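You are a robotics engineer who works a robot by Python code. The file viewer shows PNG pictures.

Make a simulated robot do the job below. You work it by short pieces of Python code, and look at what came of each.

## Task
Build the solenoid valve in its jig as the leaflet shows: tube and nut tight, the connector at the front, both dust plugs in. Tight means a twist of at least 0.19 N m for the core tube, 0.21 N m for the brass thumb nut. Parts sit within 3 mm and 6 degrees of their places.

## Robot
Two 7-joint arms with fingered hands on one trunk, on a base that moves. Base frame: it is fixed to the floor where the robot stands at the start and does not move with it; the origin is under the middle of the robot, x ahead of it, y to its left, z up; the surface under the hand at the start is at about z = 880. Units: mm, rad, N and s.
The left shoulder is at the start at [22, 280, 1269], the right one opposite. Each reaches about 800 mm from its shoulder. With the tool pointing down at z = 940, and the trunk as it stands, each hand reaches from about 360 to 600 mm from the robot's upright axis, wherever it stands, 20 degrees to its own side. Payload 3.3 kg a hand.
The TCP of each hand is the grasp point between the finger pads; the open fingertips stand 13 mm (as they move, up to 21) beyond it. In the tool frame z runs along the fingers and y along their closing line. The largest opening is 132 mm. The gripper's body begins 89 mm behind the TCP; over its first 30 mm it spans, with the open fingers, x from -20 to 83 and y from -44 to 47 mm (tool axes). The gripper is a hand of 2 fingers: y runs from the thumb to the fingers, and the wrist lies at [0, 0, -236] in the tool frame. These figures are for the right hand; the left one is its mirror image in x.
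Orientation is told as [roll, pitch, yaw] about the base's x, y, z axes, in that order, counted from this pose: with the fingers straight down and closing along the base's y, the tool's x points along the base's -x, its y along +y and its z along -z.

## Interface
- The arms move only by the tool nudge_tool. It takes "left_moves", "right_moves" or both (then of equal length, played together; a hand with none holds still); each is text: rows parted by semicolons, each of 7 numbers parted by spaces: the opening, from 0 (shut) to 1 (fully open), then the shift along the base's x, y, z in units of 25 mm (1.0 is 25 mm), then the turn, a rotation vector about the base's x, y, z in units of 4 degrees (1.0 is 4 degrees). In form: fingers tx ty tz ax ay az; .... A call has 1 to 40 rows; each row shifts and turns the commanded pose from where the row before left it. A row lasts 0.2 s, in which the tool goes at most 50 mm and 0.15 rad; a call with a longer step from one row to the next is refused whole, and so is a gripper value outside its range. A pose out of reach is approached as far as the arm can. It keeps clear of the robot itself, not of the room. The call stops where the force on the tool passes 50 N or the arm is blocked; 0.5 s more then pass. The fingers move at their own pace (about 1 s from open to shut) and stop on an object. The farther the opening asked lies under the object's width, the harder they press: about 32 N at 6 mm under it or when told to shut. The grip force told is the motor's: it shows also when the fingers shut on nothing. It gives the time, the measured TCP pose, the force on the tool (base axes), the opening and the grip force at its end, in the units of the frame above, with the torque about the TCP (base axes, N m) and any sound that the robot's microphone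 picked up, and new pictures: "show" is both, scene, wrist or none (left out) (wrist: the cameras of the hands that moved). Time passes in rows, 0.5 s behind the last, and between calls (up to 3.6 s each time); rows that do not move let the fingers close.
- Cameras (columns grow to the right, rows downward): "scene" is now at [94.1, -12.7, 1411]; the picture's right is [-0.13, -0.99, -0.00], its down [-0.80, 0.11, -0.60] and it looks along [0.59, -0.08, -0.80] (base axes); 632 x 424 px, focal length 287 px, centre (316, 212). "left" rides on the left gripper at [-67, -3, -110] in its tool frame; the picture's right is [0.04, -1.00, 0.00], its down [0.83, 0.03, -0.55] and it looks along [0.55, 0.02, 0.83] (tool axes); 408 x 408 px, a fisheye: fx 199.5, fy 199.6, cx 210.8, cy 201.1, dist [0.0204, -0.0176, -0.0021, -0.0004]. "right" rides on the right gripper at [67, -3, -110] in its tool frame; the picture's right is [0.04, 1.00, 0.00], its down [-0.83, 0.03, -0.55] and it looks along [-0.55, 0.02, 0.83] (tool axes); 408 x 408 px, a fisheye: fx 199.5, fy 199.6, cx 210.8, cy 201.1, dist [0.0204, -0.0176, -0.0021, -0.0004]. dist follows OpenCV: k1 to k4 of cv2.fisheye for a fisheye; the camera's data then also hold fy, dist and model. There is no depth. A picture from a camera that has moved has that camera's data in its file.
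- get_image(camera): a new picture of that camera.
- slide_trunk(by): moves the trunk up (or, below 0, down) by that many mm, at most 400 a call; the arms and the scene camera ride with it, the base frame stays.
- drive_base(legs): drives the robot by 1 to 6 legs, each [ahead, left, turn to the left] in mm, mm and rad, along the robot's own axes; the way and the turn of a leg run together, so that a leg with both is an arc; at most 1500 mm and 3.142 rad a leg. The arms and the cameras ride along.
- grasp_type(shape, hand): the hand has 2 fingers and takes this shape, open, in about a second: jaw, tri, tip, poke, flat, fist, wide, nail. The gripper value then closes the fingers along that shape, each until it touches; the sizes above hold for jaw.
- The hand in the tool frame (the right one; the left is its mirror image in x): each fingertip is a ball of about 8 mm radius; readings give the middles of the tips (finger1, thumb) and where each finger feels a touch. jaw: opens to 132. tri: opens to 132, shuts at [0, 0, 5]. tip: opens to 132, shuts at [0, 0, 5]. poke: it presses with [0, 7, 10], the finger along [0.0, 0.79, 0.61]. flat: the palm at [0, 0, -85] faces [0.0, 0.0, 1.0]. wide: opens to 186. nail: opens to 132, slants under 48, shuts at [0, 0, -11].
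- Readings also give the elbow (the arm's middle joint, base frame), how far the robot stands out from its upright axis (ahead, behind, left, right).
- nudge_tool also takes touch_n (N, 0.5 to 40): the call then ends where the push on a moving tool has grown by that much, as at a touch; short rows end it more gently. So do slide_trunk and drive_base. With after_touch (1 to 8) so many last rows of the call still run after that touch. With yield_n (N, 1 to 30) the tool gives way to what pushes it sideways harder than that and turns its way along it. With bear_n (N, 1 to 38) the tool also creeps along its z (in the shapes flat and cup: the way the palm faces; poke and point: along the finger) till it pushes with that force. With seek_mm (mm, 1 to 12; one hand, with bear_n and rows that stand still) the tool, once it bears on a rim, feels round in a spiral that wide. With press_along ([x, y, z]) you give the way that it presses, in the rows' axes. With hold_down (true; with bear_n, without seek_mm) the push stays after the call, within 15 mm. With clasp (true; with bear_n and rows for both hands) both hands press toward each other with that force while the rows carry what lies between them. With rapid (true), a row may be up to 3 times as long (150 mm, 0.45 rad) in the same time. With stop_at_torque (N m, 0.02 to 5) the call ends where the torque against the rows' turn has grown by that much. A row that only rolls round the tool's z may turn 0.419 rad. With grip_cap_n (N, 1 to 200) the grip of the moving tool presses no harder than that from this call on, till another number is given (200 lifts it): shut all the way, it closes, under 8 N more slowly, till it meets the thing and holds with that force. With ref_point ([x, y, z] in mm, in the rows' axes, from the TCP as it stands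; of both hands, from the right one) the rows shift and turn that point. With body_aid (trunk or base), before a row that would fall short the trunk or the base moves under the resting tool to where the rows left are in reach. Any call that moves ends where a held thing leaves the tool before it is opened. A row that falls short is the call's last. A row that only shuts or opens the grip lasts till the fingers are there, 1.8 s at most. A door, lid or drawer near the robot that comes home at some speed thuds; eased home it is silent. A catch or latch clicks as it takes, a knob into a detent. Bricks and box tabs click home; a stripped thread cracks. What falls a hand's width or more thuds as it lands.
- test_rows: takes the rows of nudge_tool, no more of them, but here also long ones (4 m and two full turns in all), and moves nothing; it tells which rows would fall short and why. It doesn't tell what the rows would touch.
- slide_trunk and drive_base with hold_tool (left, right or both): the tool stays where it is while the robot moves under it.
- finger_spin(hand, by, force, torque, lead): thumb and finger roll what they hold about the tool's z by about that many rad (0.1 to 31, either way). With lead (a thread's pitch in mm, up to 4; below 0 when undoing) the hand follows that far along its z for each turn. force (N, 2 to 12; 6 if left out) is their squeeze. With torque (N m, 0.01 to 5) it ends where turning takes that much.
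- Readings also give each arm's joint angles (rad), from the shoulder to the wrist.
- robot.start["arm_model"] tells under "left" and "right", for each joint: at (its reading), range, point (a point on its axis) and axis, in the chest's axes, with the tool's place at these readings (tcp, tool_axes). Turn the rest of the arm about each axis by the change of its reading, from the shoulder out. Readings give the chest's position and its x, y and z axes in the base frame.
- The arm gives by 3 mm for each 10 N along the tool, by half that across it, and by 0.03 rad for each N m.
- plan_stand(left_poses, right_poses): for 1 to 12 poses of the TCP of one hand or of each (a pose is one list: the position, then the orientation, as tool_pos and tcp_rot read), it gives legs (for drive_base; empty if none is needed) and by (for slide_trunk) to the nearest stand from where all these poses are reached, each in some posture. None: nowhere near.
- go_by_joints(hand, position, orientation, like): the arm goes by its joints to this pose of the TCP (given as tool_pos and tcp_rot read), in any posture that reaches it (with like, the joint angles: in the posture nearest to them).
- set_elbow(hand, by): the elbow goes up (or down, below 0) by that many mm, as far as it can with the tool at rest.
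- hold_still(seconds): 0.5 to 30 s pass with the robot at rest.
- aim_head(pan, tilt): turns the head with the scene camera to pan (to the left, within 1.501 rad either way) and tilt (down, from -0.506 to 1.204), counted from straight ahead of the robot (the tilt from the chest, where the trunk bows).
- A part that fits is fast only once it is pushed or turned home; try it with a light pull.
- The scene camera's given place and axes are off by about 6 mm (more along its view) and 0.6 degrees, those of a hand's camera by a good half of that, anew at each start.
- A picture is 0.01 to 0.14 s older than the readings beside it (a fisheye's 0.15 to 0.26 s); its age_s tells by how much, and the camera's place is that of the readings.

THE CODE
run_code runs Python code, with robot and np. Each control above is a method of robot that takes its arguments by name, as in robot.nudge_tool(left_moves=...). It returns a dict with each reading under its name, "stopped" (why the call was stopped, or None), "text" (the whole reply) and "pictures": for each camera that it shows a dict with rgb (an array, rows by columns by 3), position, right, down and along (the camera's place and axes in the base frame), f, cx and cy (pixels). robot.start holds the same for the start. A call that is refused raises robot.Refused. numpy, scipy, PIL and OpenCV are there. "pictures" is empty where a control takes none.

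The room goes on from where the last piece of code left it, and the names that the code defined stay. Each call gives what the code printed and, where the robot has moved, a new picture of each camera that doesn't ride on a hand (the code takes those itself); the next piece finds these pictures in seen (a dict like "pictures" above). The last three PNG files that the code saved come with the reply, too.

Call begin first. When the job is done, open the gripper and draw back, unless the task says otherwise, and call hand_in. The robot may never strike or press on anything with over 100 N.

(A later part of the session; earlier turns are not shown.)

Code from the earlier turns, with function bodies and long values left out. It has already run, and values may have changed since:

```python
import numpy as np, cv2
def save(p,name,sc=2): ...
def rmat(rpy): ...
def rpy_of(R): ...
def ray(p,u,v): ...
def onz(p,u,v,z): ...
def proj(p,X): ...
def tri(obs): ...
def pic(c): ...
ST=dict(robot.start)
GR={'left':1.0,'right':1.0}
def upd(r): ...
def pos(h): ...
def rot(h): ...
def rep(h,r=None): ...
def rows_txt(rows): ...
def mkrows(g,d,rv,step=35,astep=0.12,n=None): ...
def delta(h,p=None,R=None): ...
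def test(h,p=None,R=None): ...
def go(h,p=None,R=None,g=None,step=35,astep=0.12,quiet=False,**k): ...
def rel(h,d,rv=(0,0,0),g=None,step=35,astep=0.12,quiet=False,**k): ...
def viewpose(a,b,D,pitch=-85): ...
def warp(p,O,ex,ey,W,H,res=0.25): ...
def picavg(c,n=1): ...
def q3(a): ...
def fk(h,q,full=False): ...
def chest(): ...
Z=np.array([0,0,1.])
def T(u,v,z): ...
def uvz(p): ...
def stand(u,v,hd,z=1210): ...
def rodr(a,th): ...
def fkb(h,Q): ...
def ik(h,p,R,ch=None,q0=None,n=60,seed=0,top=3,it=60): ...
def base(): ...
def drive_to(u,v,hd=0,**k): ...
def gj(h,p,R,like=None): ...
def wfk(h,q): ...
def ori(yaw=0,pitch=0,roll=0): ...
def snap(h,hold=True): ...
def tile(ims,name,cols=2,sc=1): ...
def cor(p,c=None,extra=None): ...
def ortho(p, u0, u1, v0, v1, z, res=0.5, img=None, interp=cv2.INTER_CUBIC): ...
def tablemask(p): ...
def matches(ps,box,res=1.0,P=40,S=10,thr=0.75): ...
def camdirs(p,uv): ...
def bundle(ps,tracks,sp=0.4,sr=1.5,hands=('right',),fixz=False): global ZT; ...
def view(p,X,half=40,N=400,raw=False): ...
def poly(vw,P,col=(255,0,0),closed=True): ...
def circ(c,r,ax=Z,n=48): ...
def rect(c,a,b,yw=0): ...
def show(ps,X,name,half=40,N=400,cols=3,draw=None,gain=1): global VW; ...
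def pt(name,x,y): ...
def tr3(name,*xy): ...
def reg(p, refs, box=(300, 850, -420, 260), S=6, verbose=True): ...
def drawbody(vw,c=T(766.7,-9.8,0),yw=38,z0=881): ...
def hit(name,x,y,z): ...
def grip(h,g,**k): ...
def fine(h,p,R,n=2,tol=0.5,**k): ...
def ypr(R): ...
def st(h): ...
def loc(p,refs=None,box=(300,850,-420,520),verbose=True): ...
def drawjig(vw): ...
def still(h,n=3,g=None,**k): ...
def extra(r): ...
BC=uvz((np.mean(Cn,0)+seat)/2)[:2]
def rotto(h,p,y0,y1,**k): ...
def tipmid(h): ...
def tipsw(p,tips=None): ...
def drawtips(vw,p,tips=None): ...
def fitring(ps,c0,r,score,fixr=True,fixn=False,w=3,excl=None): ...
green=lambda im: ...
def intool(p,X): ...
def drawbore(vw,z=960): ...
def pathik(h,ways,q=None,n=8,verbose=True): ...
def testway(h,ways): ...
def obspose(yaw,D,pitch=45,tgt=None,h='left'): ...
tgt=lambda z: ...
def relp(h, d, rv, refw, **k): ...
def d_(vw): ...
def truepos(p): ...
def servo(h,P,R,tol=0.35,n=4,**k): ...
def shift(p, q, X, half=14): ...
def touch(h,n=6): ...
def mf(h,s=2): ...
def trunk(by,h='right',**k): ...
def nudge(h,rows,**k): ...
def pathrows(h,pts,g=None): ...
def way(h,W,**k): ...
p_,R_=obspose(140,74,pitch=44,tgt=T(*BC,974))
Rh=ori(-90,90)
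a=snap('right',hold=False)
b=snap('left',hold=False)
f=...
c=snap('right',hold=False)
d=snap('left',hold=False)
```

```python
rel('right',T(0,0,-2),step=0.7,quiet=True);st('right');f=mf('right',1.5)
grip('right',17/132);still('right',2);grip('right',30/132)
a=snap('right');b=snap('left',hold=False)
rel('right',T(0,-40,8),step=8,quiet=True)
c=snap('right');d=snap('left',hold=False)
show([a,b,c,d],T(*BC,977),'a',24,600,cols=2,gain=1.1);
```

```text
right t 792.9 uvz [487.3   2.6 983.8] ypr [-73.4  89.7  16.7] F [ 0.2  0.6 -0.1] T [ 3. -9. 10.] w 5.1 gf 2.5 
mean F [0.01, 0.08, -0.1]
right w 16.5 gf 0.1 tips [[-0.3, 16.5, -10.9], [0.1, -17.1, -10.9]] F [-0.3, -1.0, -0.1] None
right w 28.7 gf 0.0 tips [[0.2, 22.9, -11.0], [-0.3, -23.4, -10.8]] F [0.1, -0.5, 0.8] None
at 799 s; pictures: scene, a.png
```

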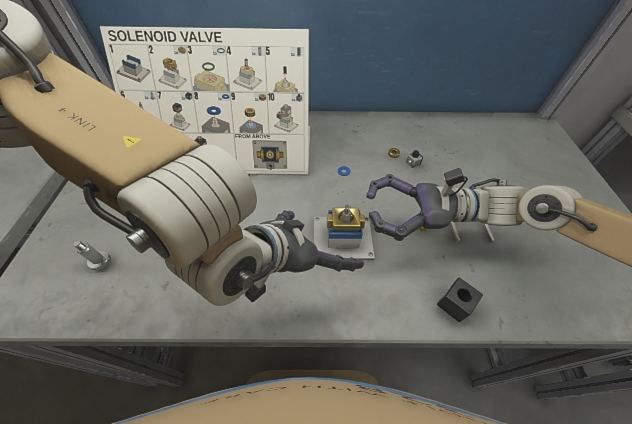

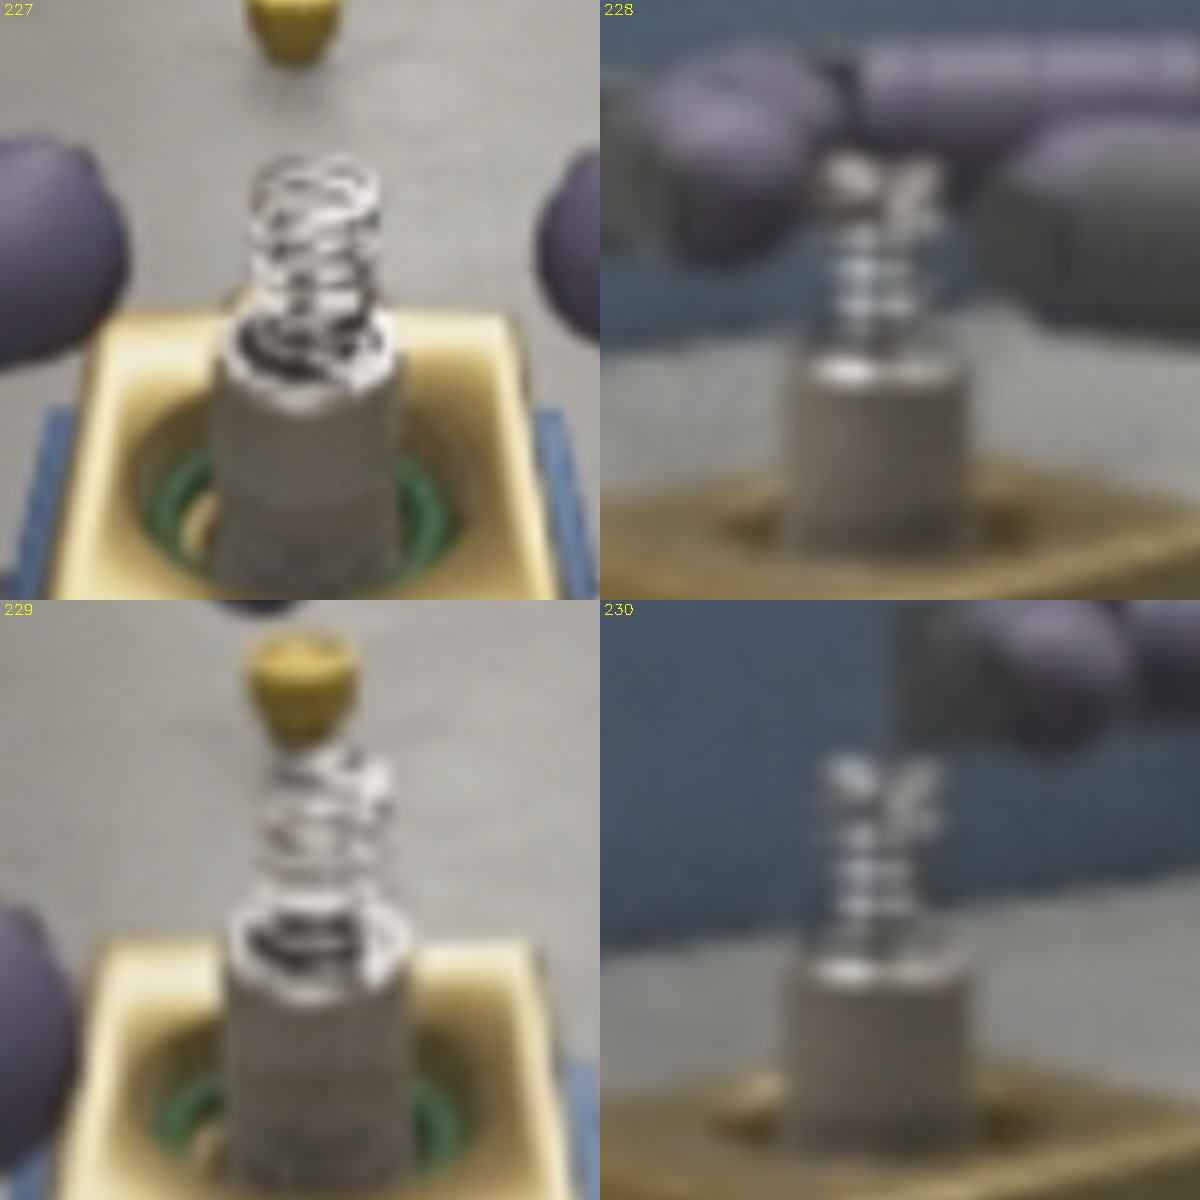

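```python
way('right',[(T(484,-110,1030),ori(-80,55)),(T(470,-200,1050),ori(-40,20)),(T(450,-230,1050),ori(20,0))])
upd(robot.grasp_type(shape='jaw',hand='right'));GR['right']=1
way('left',[(T(420,200,1040),ori(110,35)),(T(430,400,1060),ori(90,25)),(T(430,520,1010),ori(90,35)),(T(430,520,930),ori(90,42))])
a=loc(snap('left'))
way('left',[(T(430,490,1000),ori(90,10))]);b=loc(snap('left'))
way('left',[(T(430,465,985),ori(180,0))]);c=loc(snap('left'))
show([a,b,c],T(430.6,465,917),'a',45,480,gain=1.2);
```

```text
right t 805.5 uvz [ 449.9 -230.  1049.8] ypr [19.9 -0.1 -0.2] F [-0.1  0.7  0.4] T [-38.  18. -10.] w 28.8 gf 0.0 
left t 813.3 uvz [429.8 519.1 930.6] ypr [89.2 42.2 -0.6] F [0.1 0.1 0.5] T [-28. -10. -20.] w 132.2 gf 0.0 
loc 231 7 read [429.4 519.2 930.7] true-read [ 1.1 -0.8  1. ] ex [ 0.9  0.9  0.5 -1.8  1.8 -0.3]
left t 815.3 uvz [ 430.9  490.2 1000.4] ypr [90.1 10.1  0.1] F [0.2 0.2 0.4] T [ 16. -16. -30.] w 132.2 gf 0.0 
loc 232 49 read [ 431.6  490.4 1000.1] true-read [0.1 0.2 0.1] ex [ 0.  -0.2 -0.2 -0.8  0.3 -1.9]
left t 819.0 uvz [429.9 462.6 984.4] ypr [179.9  -0.1  -0.2] F [-0.1  0.4 -0.1] T [-16.  16. -30.] w 132.2 gf 0.0 
loc 233 73 read [430.1 462.6 984.4] true-read [ 0.1  0.3 -0.3] ex [ 0.2 -0.   0.3  0.4  0.9  2.3]
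at 820 s; pictures: scene, a.png
```

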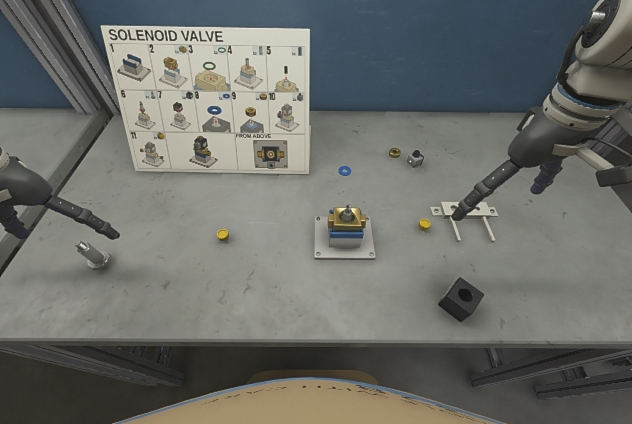

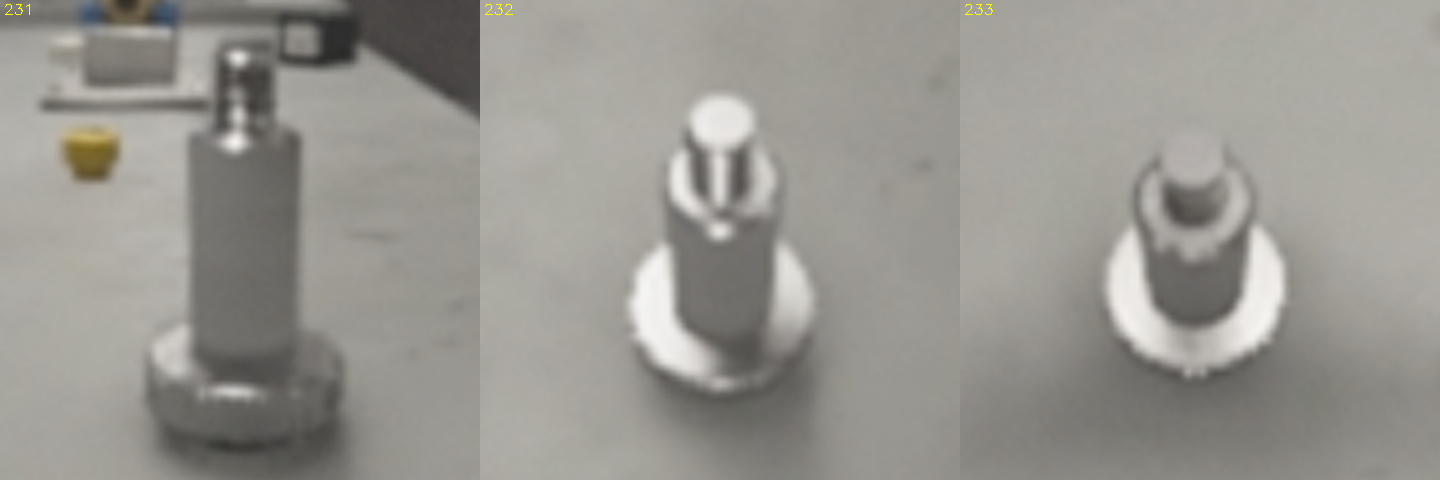

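```python
tt=tr3('a',(245,48),(722,122),(1194,158));tf=tr3('a',(245,362),(722,303),(1196,288))
TU=(tt+tf)/2;TU[2]=0
def drawtube(vw,c=None,z0=880.3):
    c=TU if c is None else c
    for z,r in[(73,5.3),(56.3,10.15),(12.5,18.3),(4.5,18.3),(0,13.5)]: poly(vw,circ(c+Z*(z0+z),r))
show([a,b,c],T(430.6,465,917),'a',45,480,gain=1.2,draw=drawtube);print(uvz(TU))
```

```text
[430.2 465.6 953. ] err [-2.5 -2.5  0.8  2.9  2.2  2.3]
[429.7 465.6 892.7] err [-0.3 -0.1  2.5  1.8  1.5 -2.4]
[429.9 465.6   0. ]
at 820 s; pictures: a.png
```

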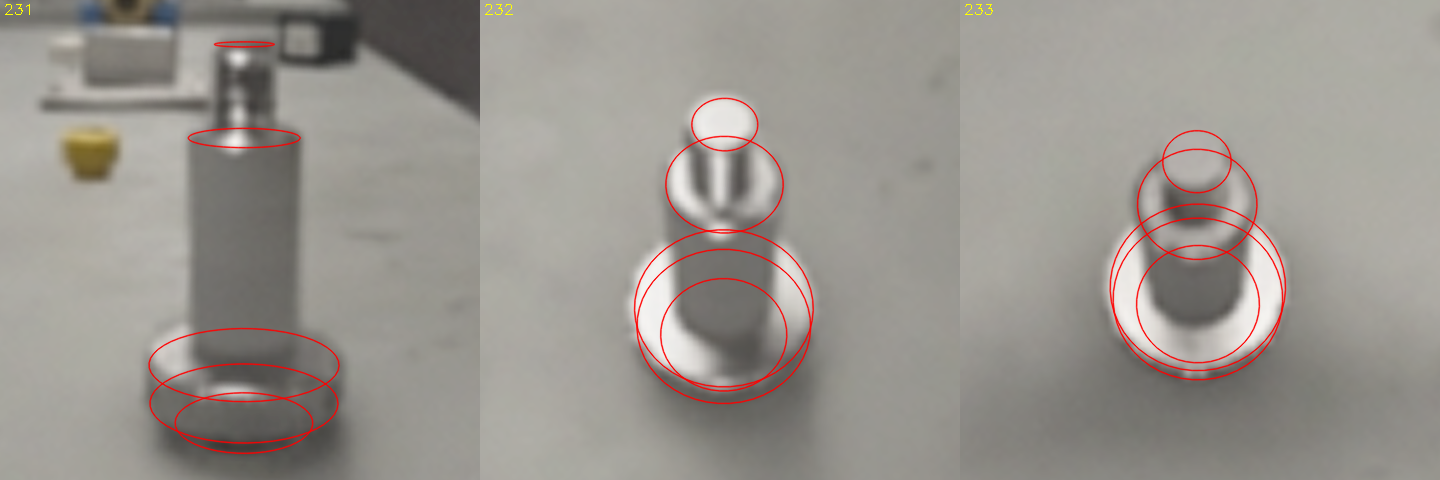

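```python
upd(robot.grasp_type(shape='tip',hand='left'));grip('left',36/132)
Rt=ori(180);pg=T(430.1,465.3,0)-Rt@np.array([0,-0.5,0])
way('left',[(pg+Z*955,Rt)],step=12);way('left',[(pg+Z*931,Rt)],step=6)
a=loc(snap('left'));print(uvz(truepos(a)))
r=still('left',8,g=0,grip_cap_n=4);st('left');m=touch('left',6);b=snap('left')
show([a,b],T(430.6,465,925),'a',35,600,gain=1.2,draw=drawtube);
```

```text
left w 35.7 gf 0.1 tips [[0.1, 23.6, 4.4], [0.0, -25.6, 4.0]] F [0.7, 0.1, -0.5] None
left t 823.8 uvz [431.5 465.7 954.6] ypr [179.8  -0.1  -0.1] F [0.3 0.1 0. ] T [ 51. -24.   0.] w 36.8 gf 0.0 
left t 825.0 uvz [428.8 464.5 931.7] ypr [-179.8   -0.1    0.4] F [-0.4  0.8 -0.6] T [-26.  12.  20.] w 36.8 gf 0.1 
loc 234 61 read [428.6 464.5 931.7] true-read [ 0.2 -0.1 -0.6] ex [ 0.1 -0.   0.6  1.1 -1.1 -0.9]
[428.8 464.4 931.1]
left t 828.4 uvz [428.6 464.4 931.5] ypr [-179.8   -0.1    0.4] F [-0.1 -0.5  0.3] T [-38. -13.  20.] w 16.4 gf 4.2 
t 830.2 touch [[0.93, 10.1, 5.02], [-0.07, -10.03, 5.15]] n 6 w 16.4 tips [[-0.5, 16.8, 5.4], [0.8, -16.6, 5.5]]
at 831 s; pictures: scene, a.png
```

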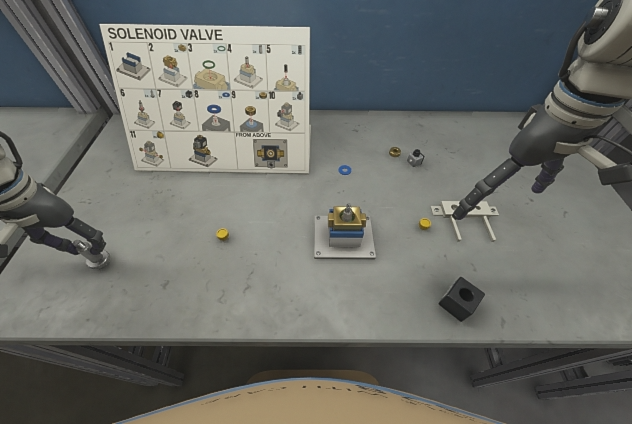

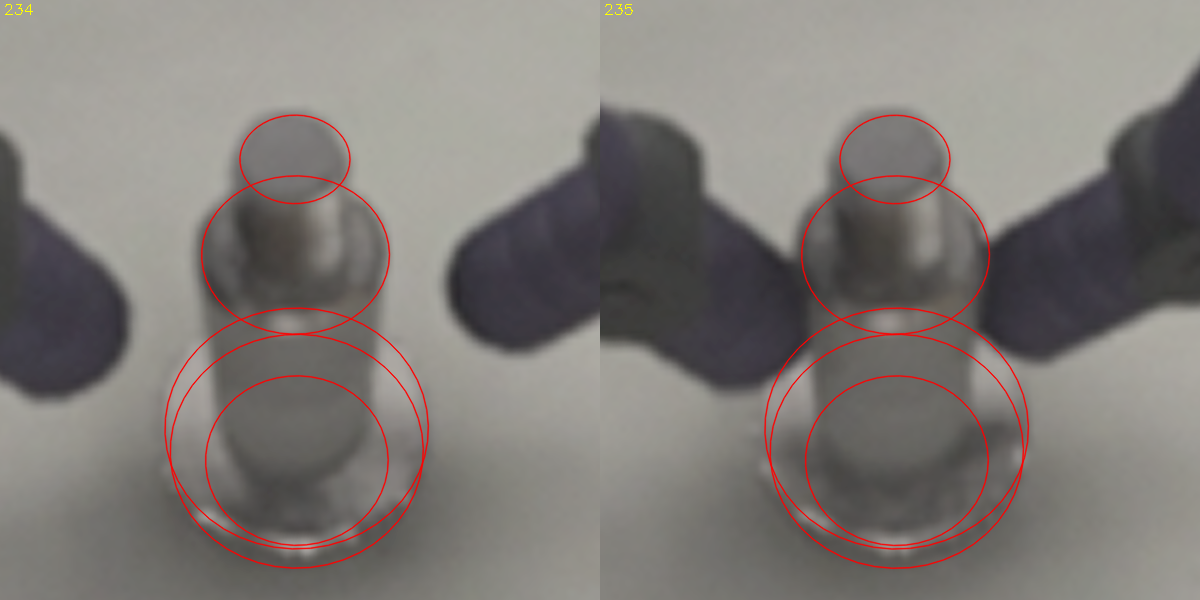

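```python
rel('left',[0,0,6],step=2,quiet=True);st('left');mf('left',1);m=touch('left',6)
assert abs(m[:,0].mean())<1
way('left',[(T(440,400,945),Rt),(T(400,330,945),Rt)],step=12);m=touch('left',6)
assert abs(m[:,0].mean())<1.1
a=snap('left');tile([view(p,p['tp'],35,600) for p in(b,a)],'a',2)
```

```text
left t 831.5 uvz [428.8 466.3 936.7] ypr [-179.8   -0.1    0.4] F [ 0.5  0.2 -1.4] T [-9. -3. 10.] w 16.4 gf 3.9 
mean F [0.03, -0.03, -1.78]
t 834.3 touch [[1.23, 9.7, 4.78], [0.35, -11.07, 4.93]] n 6 w 16.4 tips [[-0.5, 16.8, 5.4], [0.8, -16.6, 5.5]]
left t 838.0 uvz [400.8 329.5 946.5] ypr [179.9  -0.1  -0.1] F [-0.2  0.3 -1.8] T [ 34.  23. -10.] w 16.4 gf 4.1 
t 839.7 touch [[0.72, 9.87, 5.12], [-0.02, -10.92, 4.82]] n 6 w 16.4 tips [[-0.5, 16.8, 5.4], [0.8, -16.6, 5.5]]
at 840 s; pictures: scene, a.png
```

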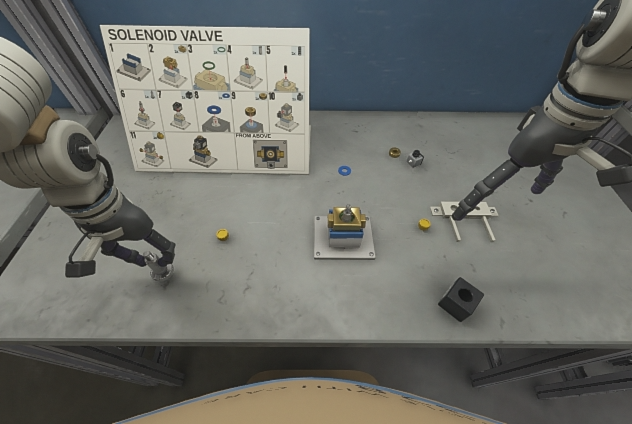

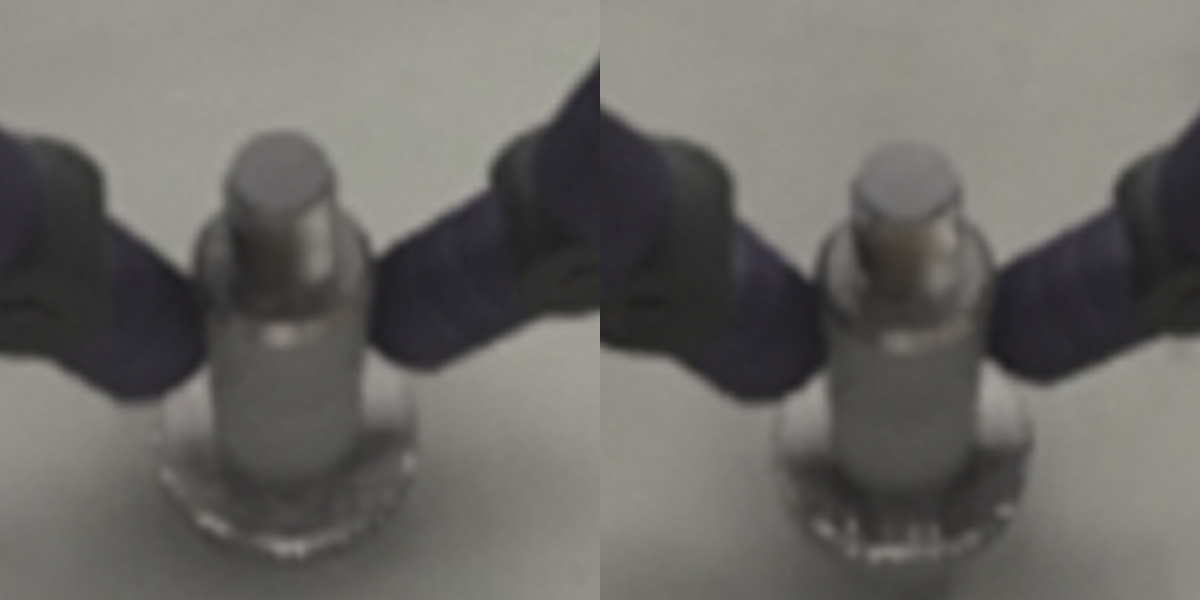

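```python
still('left',3,g=0,grip_cap_n=6)
r=drive_to(85,-100,0);st('left');st('right');m=touch('left',4)
way('right',[(T(484,-300,1040),ori(90,-25)),(T(484,-90,992),ori(90,-45))])
way('left',[(T(420,110,1060),Rt),(T(483.2,-4.6,1058),Rt)],step=15);m=touch('left',4);print(ST['left_joint angles'])
a=snap('left');b=snap('right',hold=False)
show([a,b],T(*BC,1005),'a',55,650,gain=1.2);
```

```text
base [  86.6 -100.1] -0.1 None
left t 842.7 uvz [398.  172.1 946. ] ypr [179.9   0.1  -0.1] F [ 0.3 -1.2 -1.2] T [ 34.  23. -10.] w 16.4 gf 6.4 
right t 842.7 uvz [ 449.3 -385.7 1049.7] ypr [20.   0.1 -0. ] F [ 0.9  0.1 -0.1] T [ 23. -34.  10.] w 131.3 gf 0.0 
t 843.9 touch [[0.98, 10.12, 4.97], [0.25, -10.42, 4.7]] n 4 w 16.4 tips [[-0.5, 16.8, 5.4], [-0.5, -17.4, 3.8]]
right t 849.7 uvz [484.5 -91.7 990.1] ypr [ 90.2 -45.2   0.1] F [ 0.3 -0.2  0. ] T [-54.   2. -10.] w 131.3 gf 0.0 
left t 854.9 uvz [ 483.4   -4.8 1058.6] ypr [179.9   0.1   0. ] F [-0.5 -0.2 -1.4] T [ 19.   7. -20.] w 16.3 gf 5.9 
t 856.1 touch [[-0.05, 9.95, 4.8], [0.35, -11.15, 5.45]] n 4 w 16.3 tips [[-0.5, 16.8, 5.4], [-0.1, -17.3, 5.2]]
[2.145, 0.059, -1.976, 1.55, -1.215, 0.562, 1.482]
at 857 s; pictures: scene, a.png
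```

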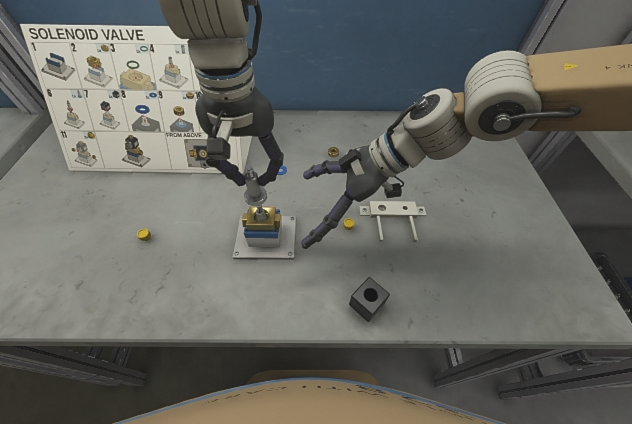

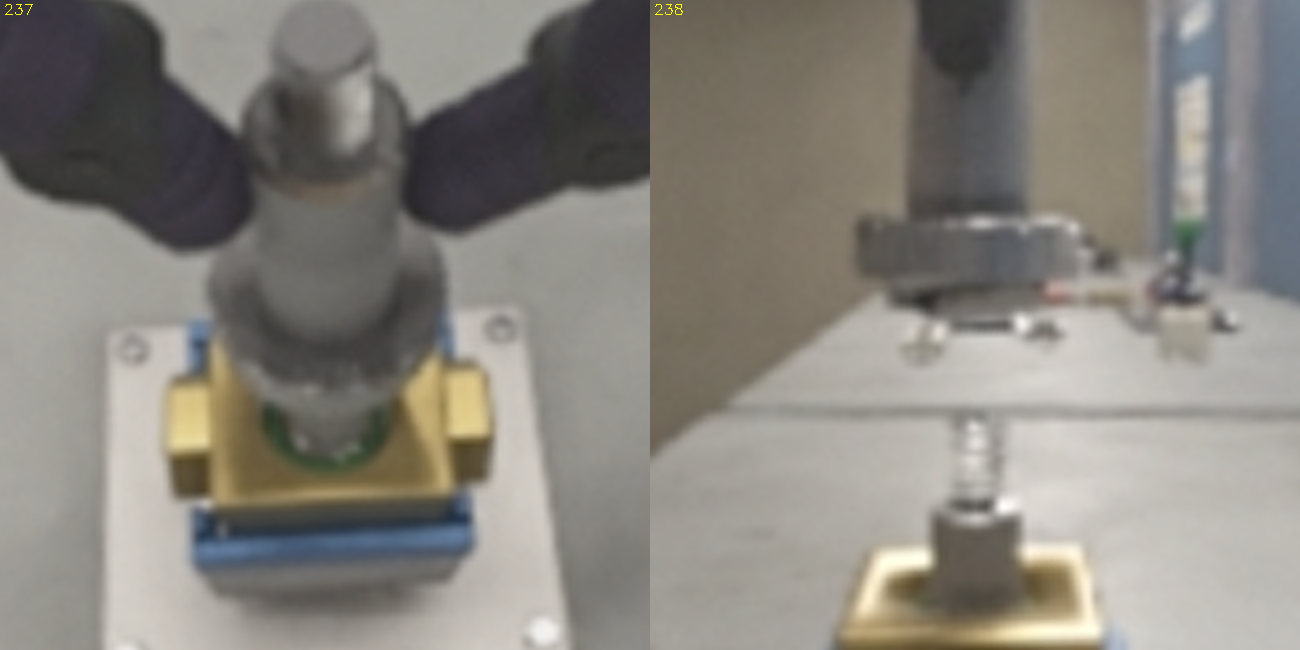

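```python
rel('left',T(1.1,0,-12),step=4,quiet=True);st('left')
r=rel('left',T(0,0,-15),step=2,touch_n=2,quiet=True);st('left');mf('left',1)
a=snap('left');b=snap('right',hold=False)
show([a,b],T(*BC,980),'a',40,650,gain=1.2);
```

```text
left t 857.9 uvz [ 484.2   -5.4 1046.2] ypr [179.9   0.1  -0.1] F [-0.2  0.  -1.1] T [  1. -32. -10.] w 16.3 gf 5.9 
left t 860.0 uvz [ 486.6   -4.7 1031.2] ypr [179.9   0.1  -0.1] F [-0.2  1.  -1.8] T [-13.   6.   0.] w 16.3 gf 5.8 
mean F [-0.04, -0.06, -1.54]
at 861 s; pictures: scene, a.png
```

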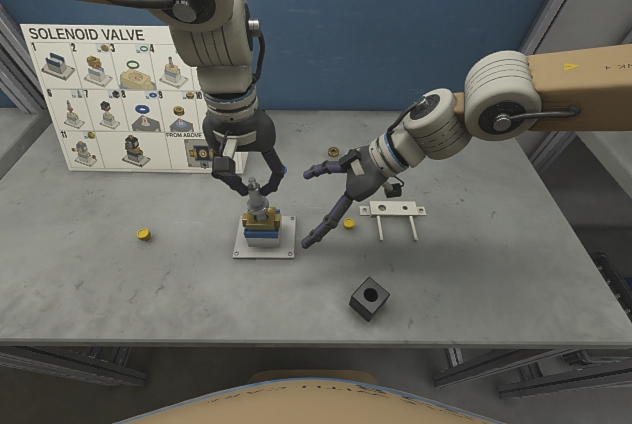

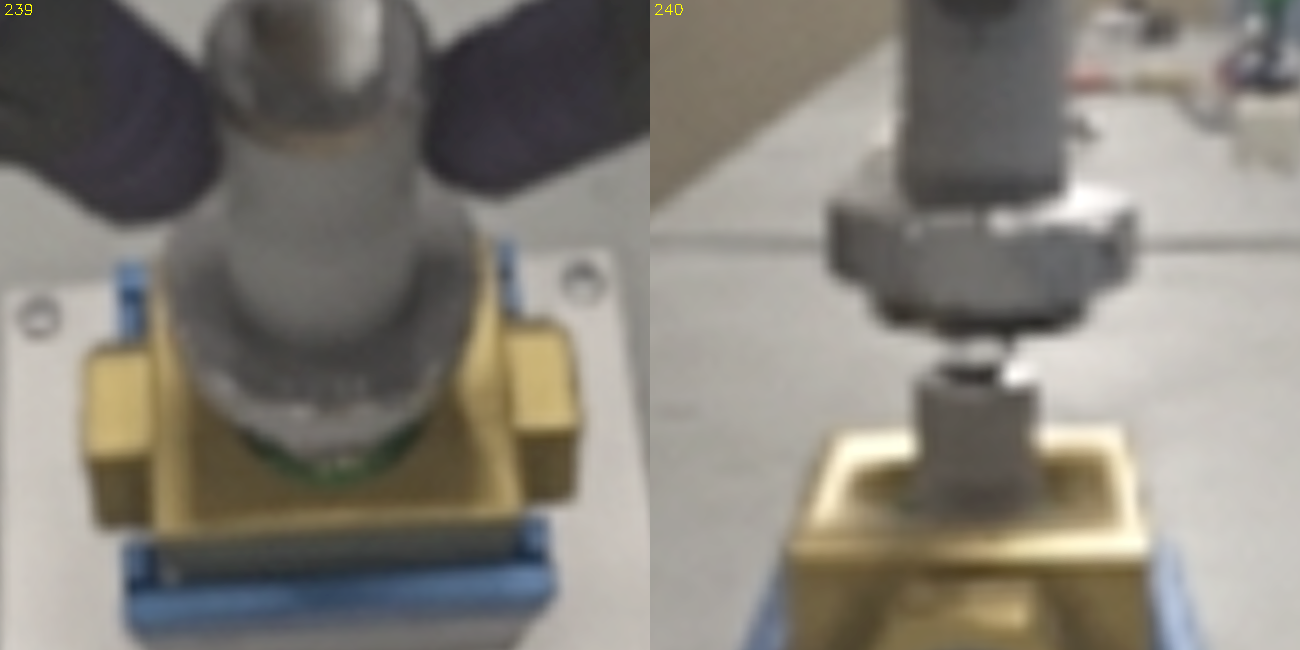

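```python
rel('left',T(-0.5,-1.1,-3),step=1,quiet=True);st('left')
a=snap('left');b=snap('right',hold=False)
r=rel('left',T(0,0,-24),step=1.2,touch_n=2,quiet=True);st('left');mf('left',1)
c=snap('left');d=snap('right',hold=False)
show([a,b,c,d],T(*BC,975),'a',38,600,cols=2,gain=1.2);
```

```text
left t 862.6 uvz [ 485.3   -6.7 1028.3] ypr [179.9  -0.1  -0.1] F [ 0.6  0.5 -2.3] T [12. 26.  0.] w 13.7 gf 6.1 
!! stopped in row 16 (left hand): the force on the tool changed by as much as was asked; the commanded pose now lies on the row's line, as far along as the tool got
left t 866.8 uvz [ 484.8   -5.8 1010.6] ypr [179.9  -0.1  -0.1] F [-0.7  1.7 -2. ] T [ 44.  26. -10.] w 13.2 gf 6.2 stopped in row 16 (left hand): the force on the tool changed by as much as was asked; the commanded pose now lies on the row's line, as far along as the tool got
mean F [-1.49, 1.9, -1.68]
at 868 s; pictures: scene, a.png
```

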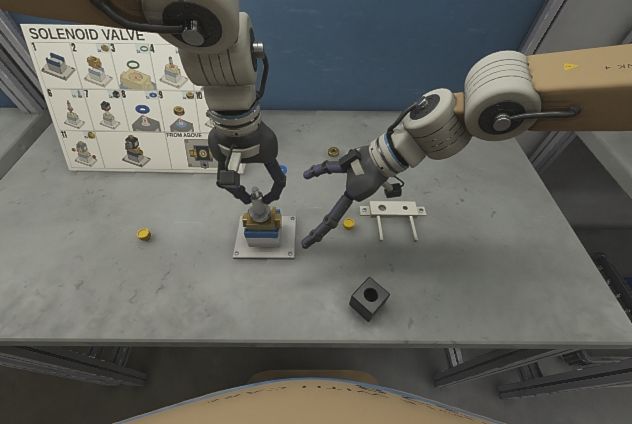

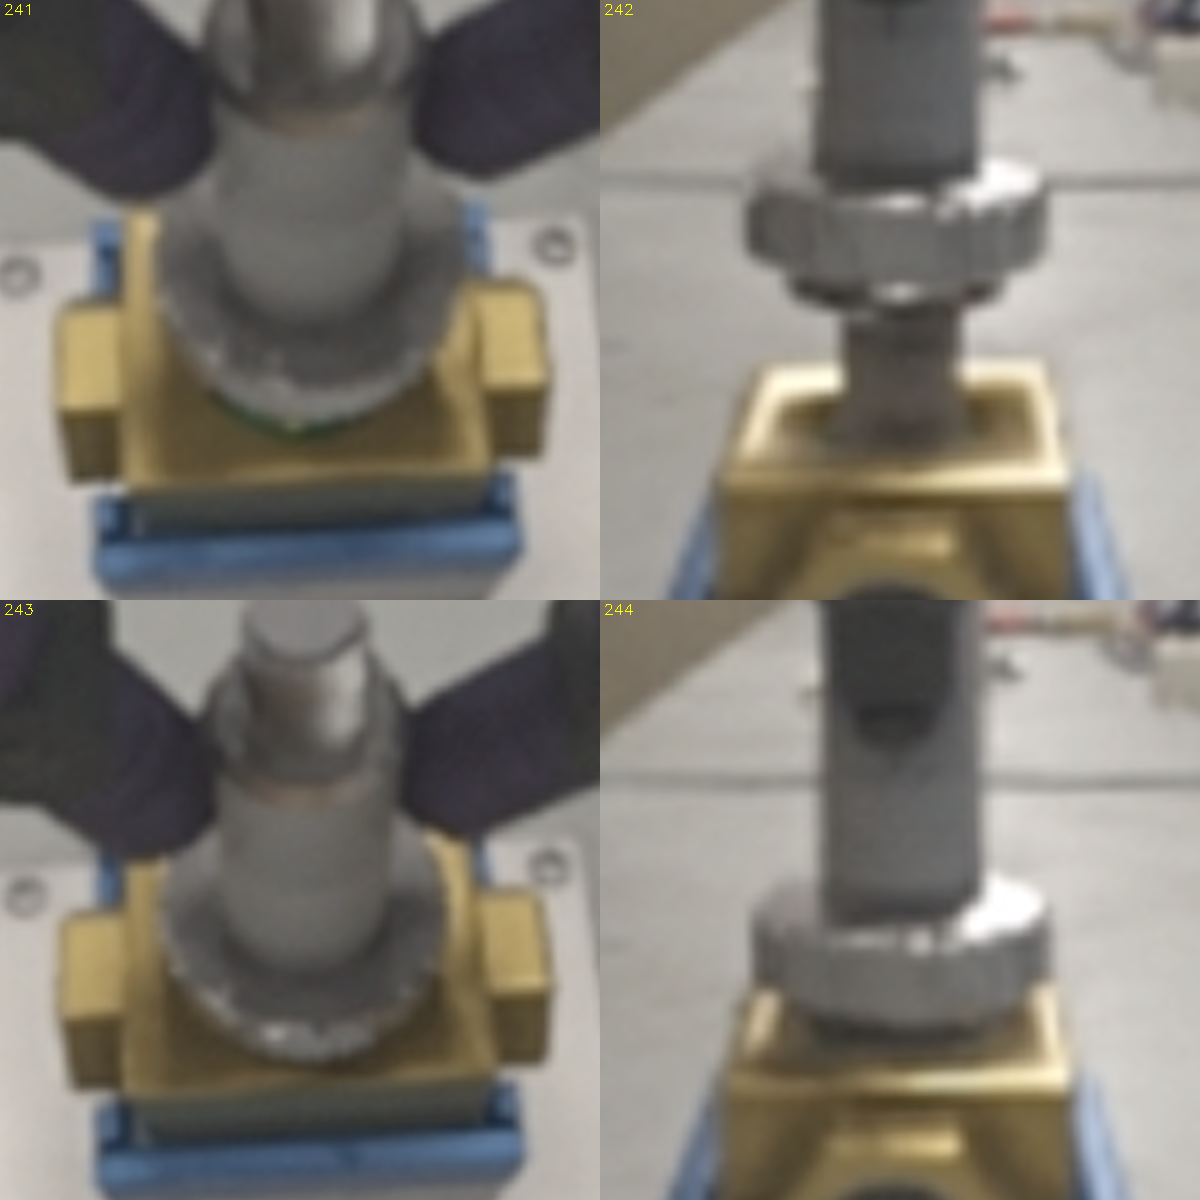

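```python
rel('left',T(-0.3,0.5,0),quiet=True)
r=still('left',10,bear_n=2.5);st('left');extra(r);mf('left',1)
c=snap('left');d=snap('right',hold=False)
show([c,d],T(*BC,975),'a',38,600,cols=2,gain=1.2);
```

```text
left t 870.8 uvz [ 485.2   -5.8 1009.6] ypr [179.9  -0.1   0. ] F [-1.5  1.4  1.1] T [-16.  16.  30.] w 15.1 gf 6.7 
   | left_mean force: [-0.94, 2.2, 0.9]
   | left_touch: [[0.2, 10.3, 6.3], [0.5, -10.9, 4.0]]
   | right_mean force: [-0.03, 0.01, -0.14]
mean F [-1.53, 1.39, 0.36]
at 872 s; pictures: scene, a.png
```

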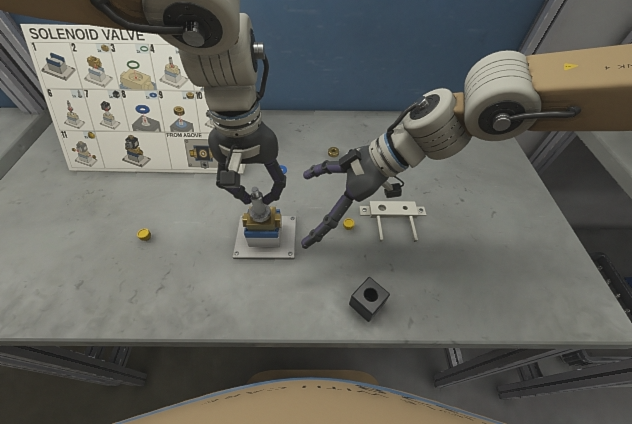

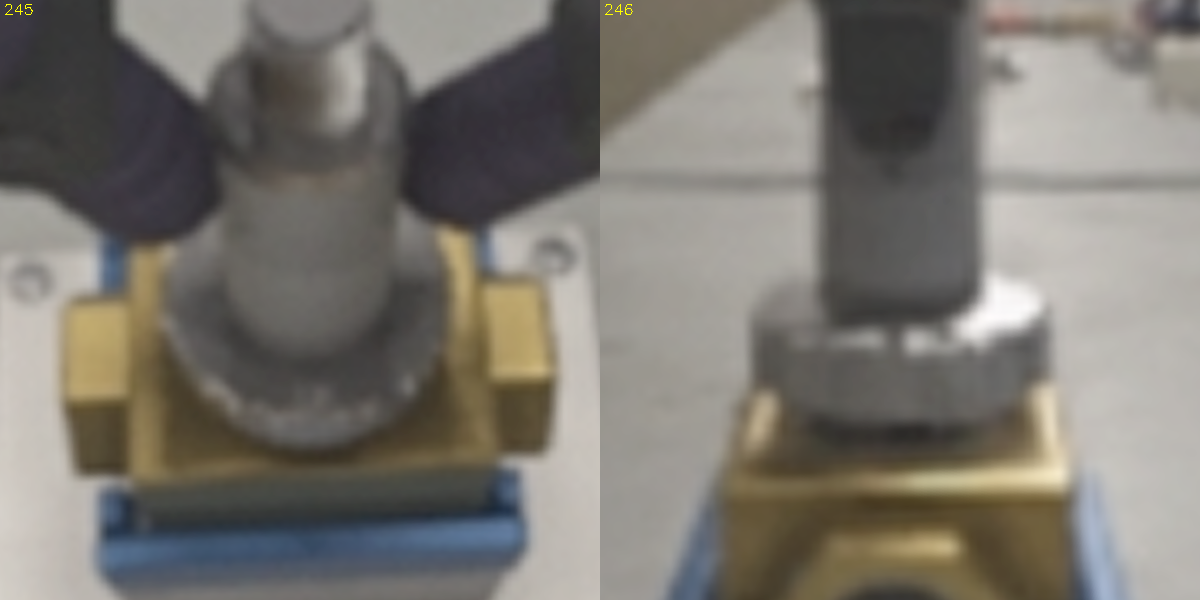

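```python
def spin(h,**k):
    r=upd(robot.finger_spin(hand=h,**k));st(h);extra(r);GR[h]=ST[h+'_gripper_width']/132;return r
r=spin('left',by=6.28,force=7,torque=0.1,lead=1.5)
a=snap('left');b=snap('right',hold=False)
show([c,d,a,b],T(*BC,975),'a',38,600,cols=2,gain=1.2);
```

```text
left t 892.6 uvz [ 484.2   -6.2 1009.6] ypr [2.  0.4 0.5] F [1.3 0.3 0.2] T [-13.  38. -20.] w 23.5 gf 0.0 
   | left_mean force: [0.22, 0.04, -0.3]
   | right_mean force: [-0.28, -0.09, -0.19]
   | fingers rolled: 6.283
   | strokes: 3
at 893 s; pictures: scene, a.png
```

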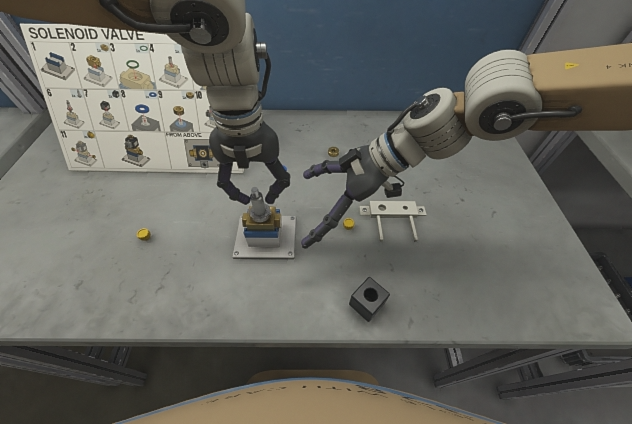

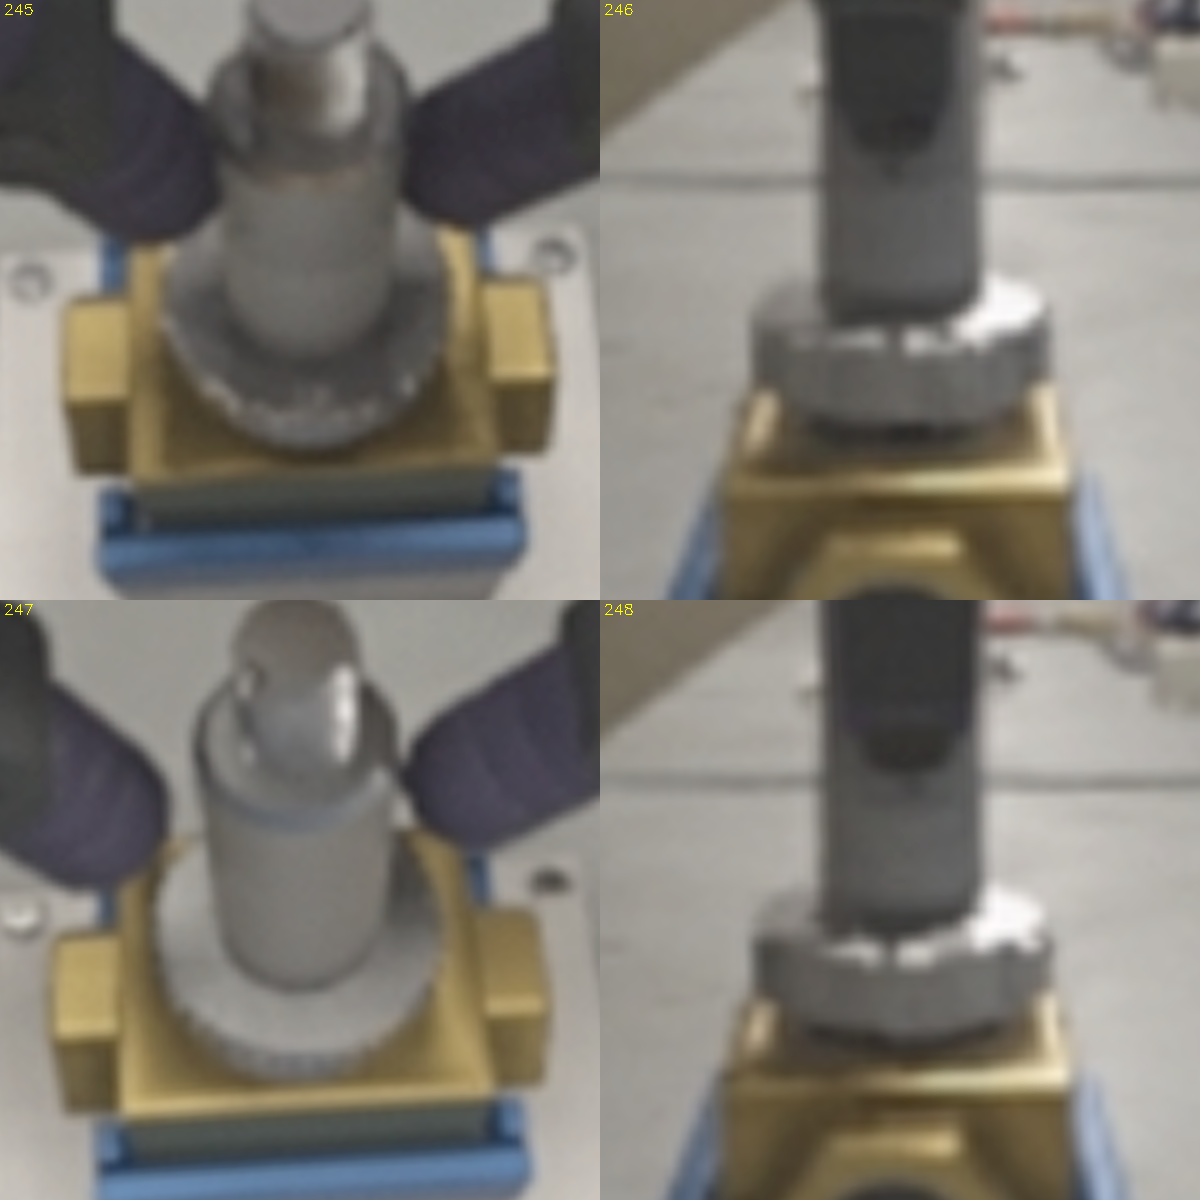

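```python
r=spin('left',by=18.8,force=8,torque=0.27,lead=1.4)
c=snap('left');d=snap('right',hold=False)
show([a,b,c,d],T(*BC,975),'a',38,600,cols=2,gain=1.2);print(ST['left_joint angles'])
```

```text
left t 961.5 uvz [ 479.7   -1.  1007.3] ypr [-18.1   1.    1.1] F [0.1 0.1 0.5] T [  7. -19.   0.] w 26.1 gf 0.1 
   | left_mean force: [-0.51, 0.79, -0.2]
   | right_mean force: [-0.01, -0.11, 0.11]
   | fingers rolled: 16.738
   | strokes: 7
[1.957, 0.072, -1.881, 1.539, -1.326, 0.384, -2.007]
at 962 s; pictures: scene, a.png
```

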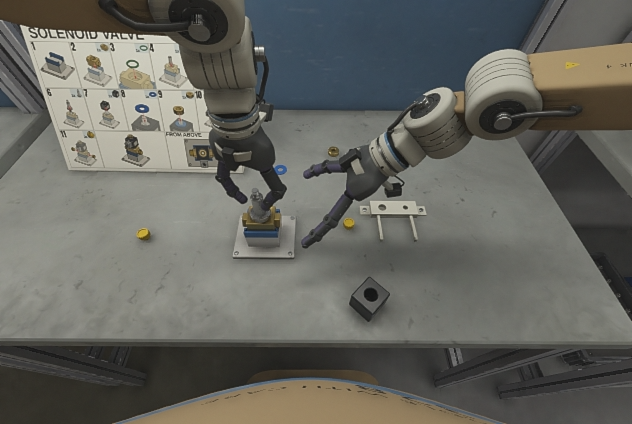

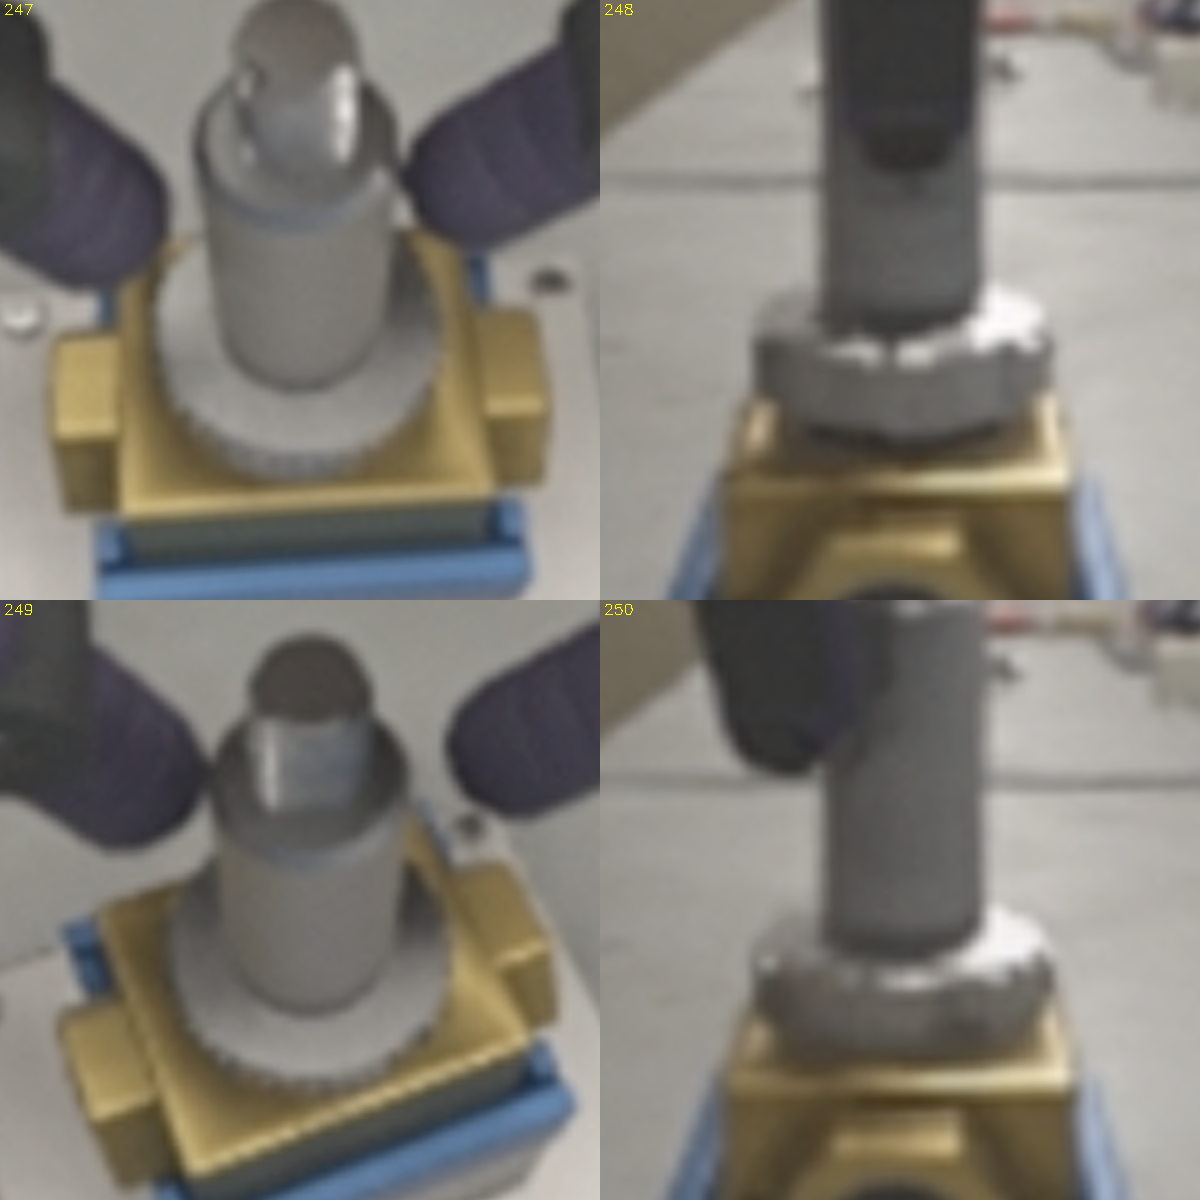

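```python
print(r['text']);print({k:v for k,v in r.items() if k not in('text','pictures') and not k.startswith(('left','right'))})
```

```text
time: 961.5
left_tool_pos: [451.8, -161.1, 1007.3]
left_tcp_rot: [0.02, 0.018, -0.657]
left_ft_force: [0.1, 0.1, 0.5]
left_mean force: [-0.51, 0.79, -0.2]
left_wrist_torque: [0.0, -0.02, 0.0]
left_gripper_width: 26.1
left_gripper_force: 0.1
left_shape: tip
left_fingertips: [[-0.3, 19.3, 4.6], [-0.1, -21.0, 4.9]]
left_joint angles: [1.957, 0.072, -1.881, 1.539, -1.326, 0.384, -2.007]
left_elbow: [418.9, 33.4, 1352.4]
right_tool_pos: [426.3, -249.6, 990.6]
right_tcp_rot: [0.004, -0.791, 1.232]
right_ft_force: [-0.5, 0.5, 0.5]
right_mean force: [-0.01, -0.11, 0.11]
right_wrist_torque: [0.03, 0.0, 0.0]
right_gripper_width: 131.3
right_gripper_force: 0.1
right_shape: jaw
right_fingertips: [[0.3, 74.1, 5.1], [0.9, -74.7, 3.8]]
right_joint angles: [1.709, 0.429, -1.962, 1.737, -0.44, 0.237, -0.162]
right_elbow: [200.3, -577.5, 1278.5]
trunk travel left (down, up): [-534.0, 227.0]
robot x, y, heading: [48.4, -122.9, -0.342]
stands out: [484.0, 299.0, 342.0, 446.0]
chest position: [55.3, -125.6, 1252.6]
chest axes: [[0.9419, -0.3355, -0.0174], [0.3355, 0.942, 0.0005], [0.0162, -0.0063, 0.9998]]
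head pan, tilt: [-0.002, 0.927]
fingers rolled: 16.738
strokes: 7
{'stopped': None, 'time': 961.5, 'trunk travel left (down, up)': [-534.0, 227.0], 'robot x, y, heading': [48.4, -122.9, -0.342], 'stands out': [484.0, 299.0, 342.0, 446.0], 'chest position': [55.3, -125.6, 1252.6], 'chest axes': [[0.9419, -0.3355, -0.0174], [0.3355, 0.942, 0.0005], [0.0162, -0.0063, 0.9998]], 'head pan, tilt': [-0.002, 0.927], 'fingers rolled': 16.738, 'strokes': 7}
at 962 s; pictures: none, as the robot has not moved
```

```python
grip('left',45/132)
way('left',[(T(484.5,-5,1006),ori(-18))],step=3);way('left',[(T(484.5,-5,1004),ori(60)),(T(484.5,-5,1004),ori(130))])
fine('left',T(484.5,-5,1004),ori(130))
def tz(h,n=6):
    L=[]
    for i in range(n): r=still(h,1);L.append(ST[h+'_wrist_torque'][2])
    return np.mean(L)
t0_=tz('left',10);print('bias',t0_)
r=still('left',6,g=0,grip_cap_n=30);st('left');touch('left',4);print(tz('left'))
for k in range(8):
    r=rel('left',[0,0,0],[0,0,-np.radians(5)],astep=0.03,stop_at_torque=0.27,quiet=True);st('left');t=tz('left',4)-t0_;print('   Tz',round(t,3),r.get('left_touch'))
    if r['stopped'] or t>0.24: break
```

```text
left w 45.8 gf 0.0 tips [[-0.5, 29.3, 5.1], [0.4, -31.9, 4.7]] F [-0.6, 0.4, -0.6] None
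left t 963.6 uvz [ 483.4   -5.  1006. ] ypr [-18.2   0.3   0.1] F [-0.3 -0.1  0.3] T [ 19. -25. -10.] w 46.3 gf 0.0 
left t 969.0 uvz [ 486.    -3.4 1005.5] ypr [130.1  -0.3  -0.4] F [-0.2 -0.2  0.5] T [ 0.  0. 10.] w 46.3 gf 0.1 
left t 970.1 uvz [ 484.    -5.3 1005.5] ypr [130.    0.1  -0.1] F [ 0.4  0.4 -0.5] T [  4. -41. -40.] w 46.3 gf 0.1 
bias 0.0009999999999999998
left t 976.2 uvz [ 483.9   -5.4 1005. ] ypr [130.    0.1   0. ] F [-0.1 -1.  -0.1] T [-61.  53.  10.] w 16.1 gf 30.1 
t 977.9 touch [[0.1, 9.0, 4.92], [0.05, -12.3, 3.95]] n 4 w 16.1 tips [[-0.6, 12.6, 4.9], [0.7, -17.3, 4.3]]
0.02666666666666667
left t 980.7 uvz [ 484.9   -4.9 1004.1] ypr [125.    0.1   0.2] F [-1.2 -1.5 -1. ] T [-74.  59. 160.] w 16.1 gf 29.7 
   Tz 0.142 [[-0.1, 8.8, 4.4], [0.5, -11.6, 3.7]]
left t 982.7 uvz [ 484.8   -4.8 1004.1] ypr [120.1   0.1   0.4] F [-0.8 -1.1 -0.2] T [-58.  75. 200.] w 16.1 gf 30.0 
   Tz 0.207 [[-0.7, 8.5, 5.5], [-0.2, -11.6, 3.8]]
left t 984.8 uvz [ 484.9   -4.9 1004.1] ypr [115.2   0.1   0.4] F [-2.6  1.4 -0.5] T [-14.  69. 270.] w 16.1 gf 30.4 
   Tz 0.244 [[-0.2, 8.4, 5.8], [0.4, -11.7, 3.8]]
at 986 s; pictures: scene
```

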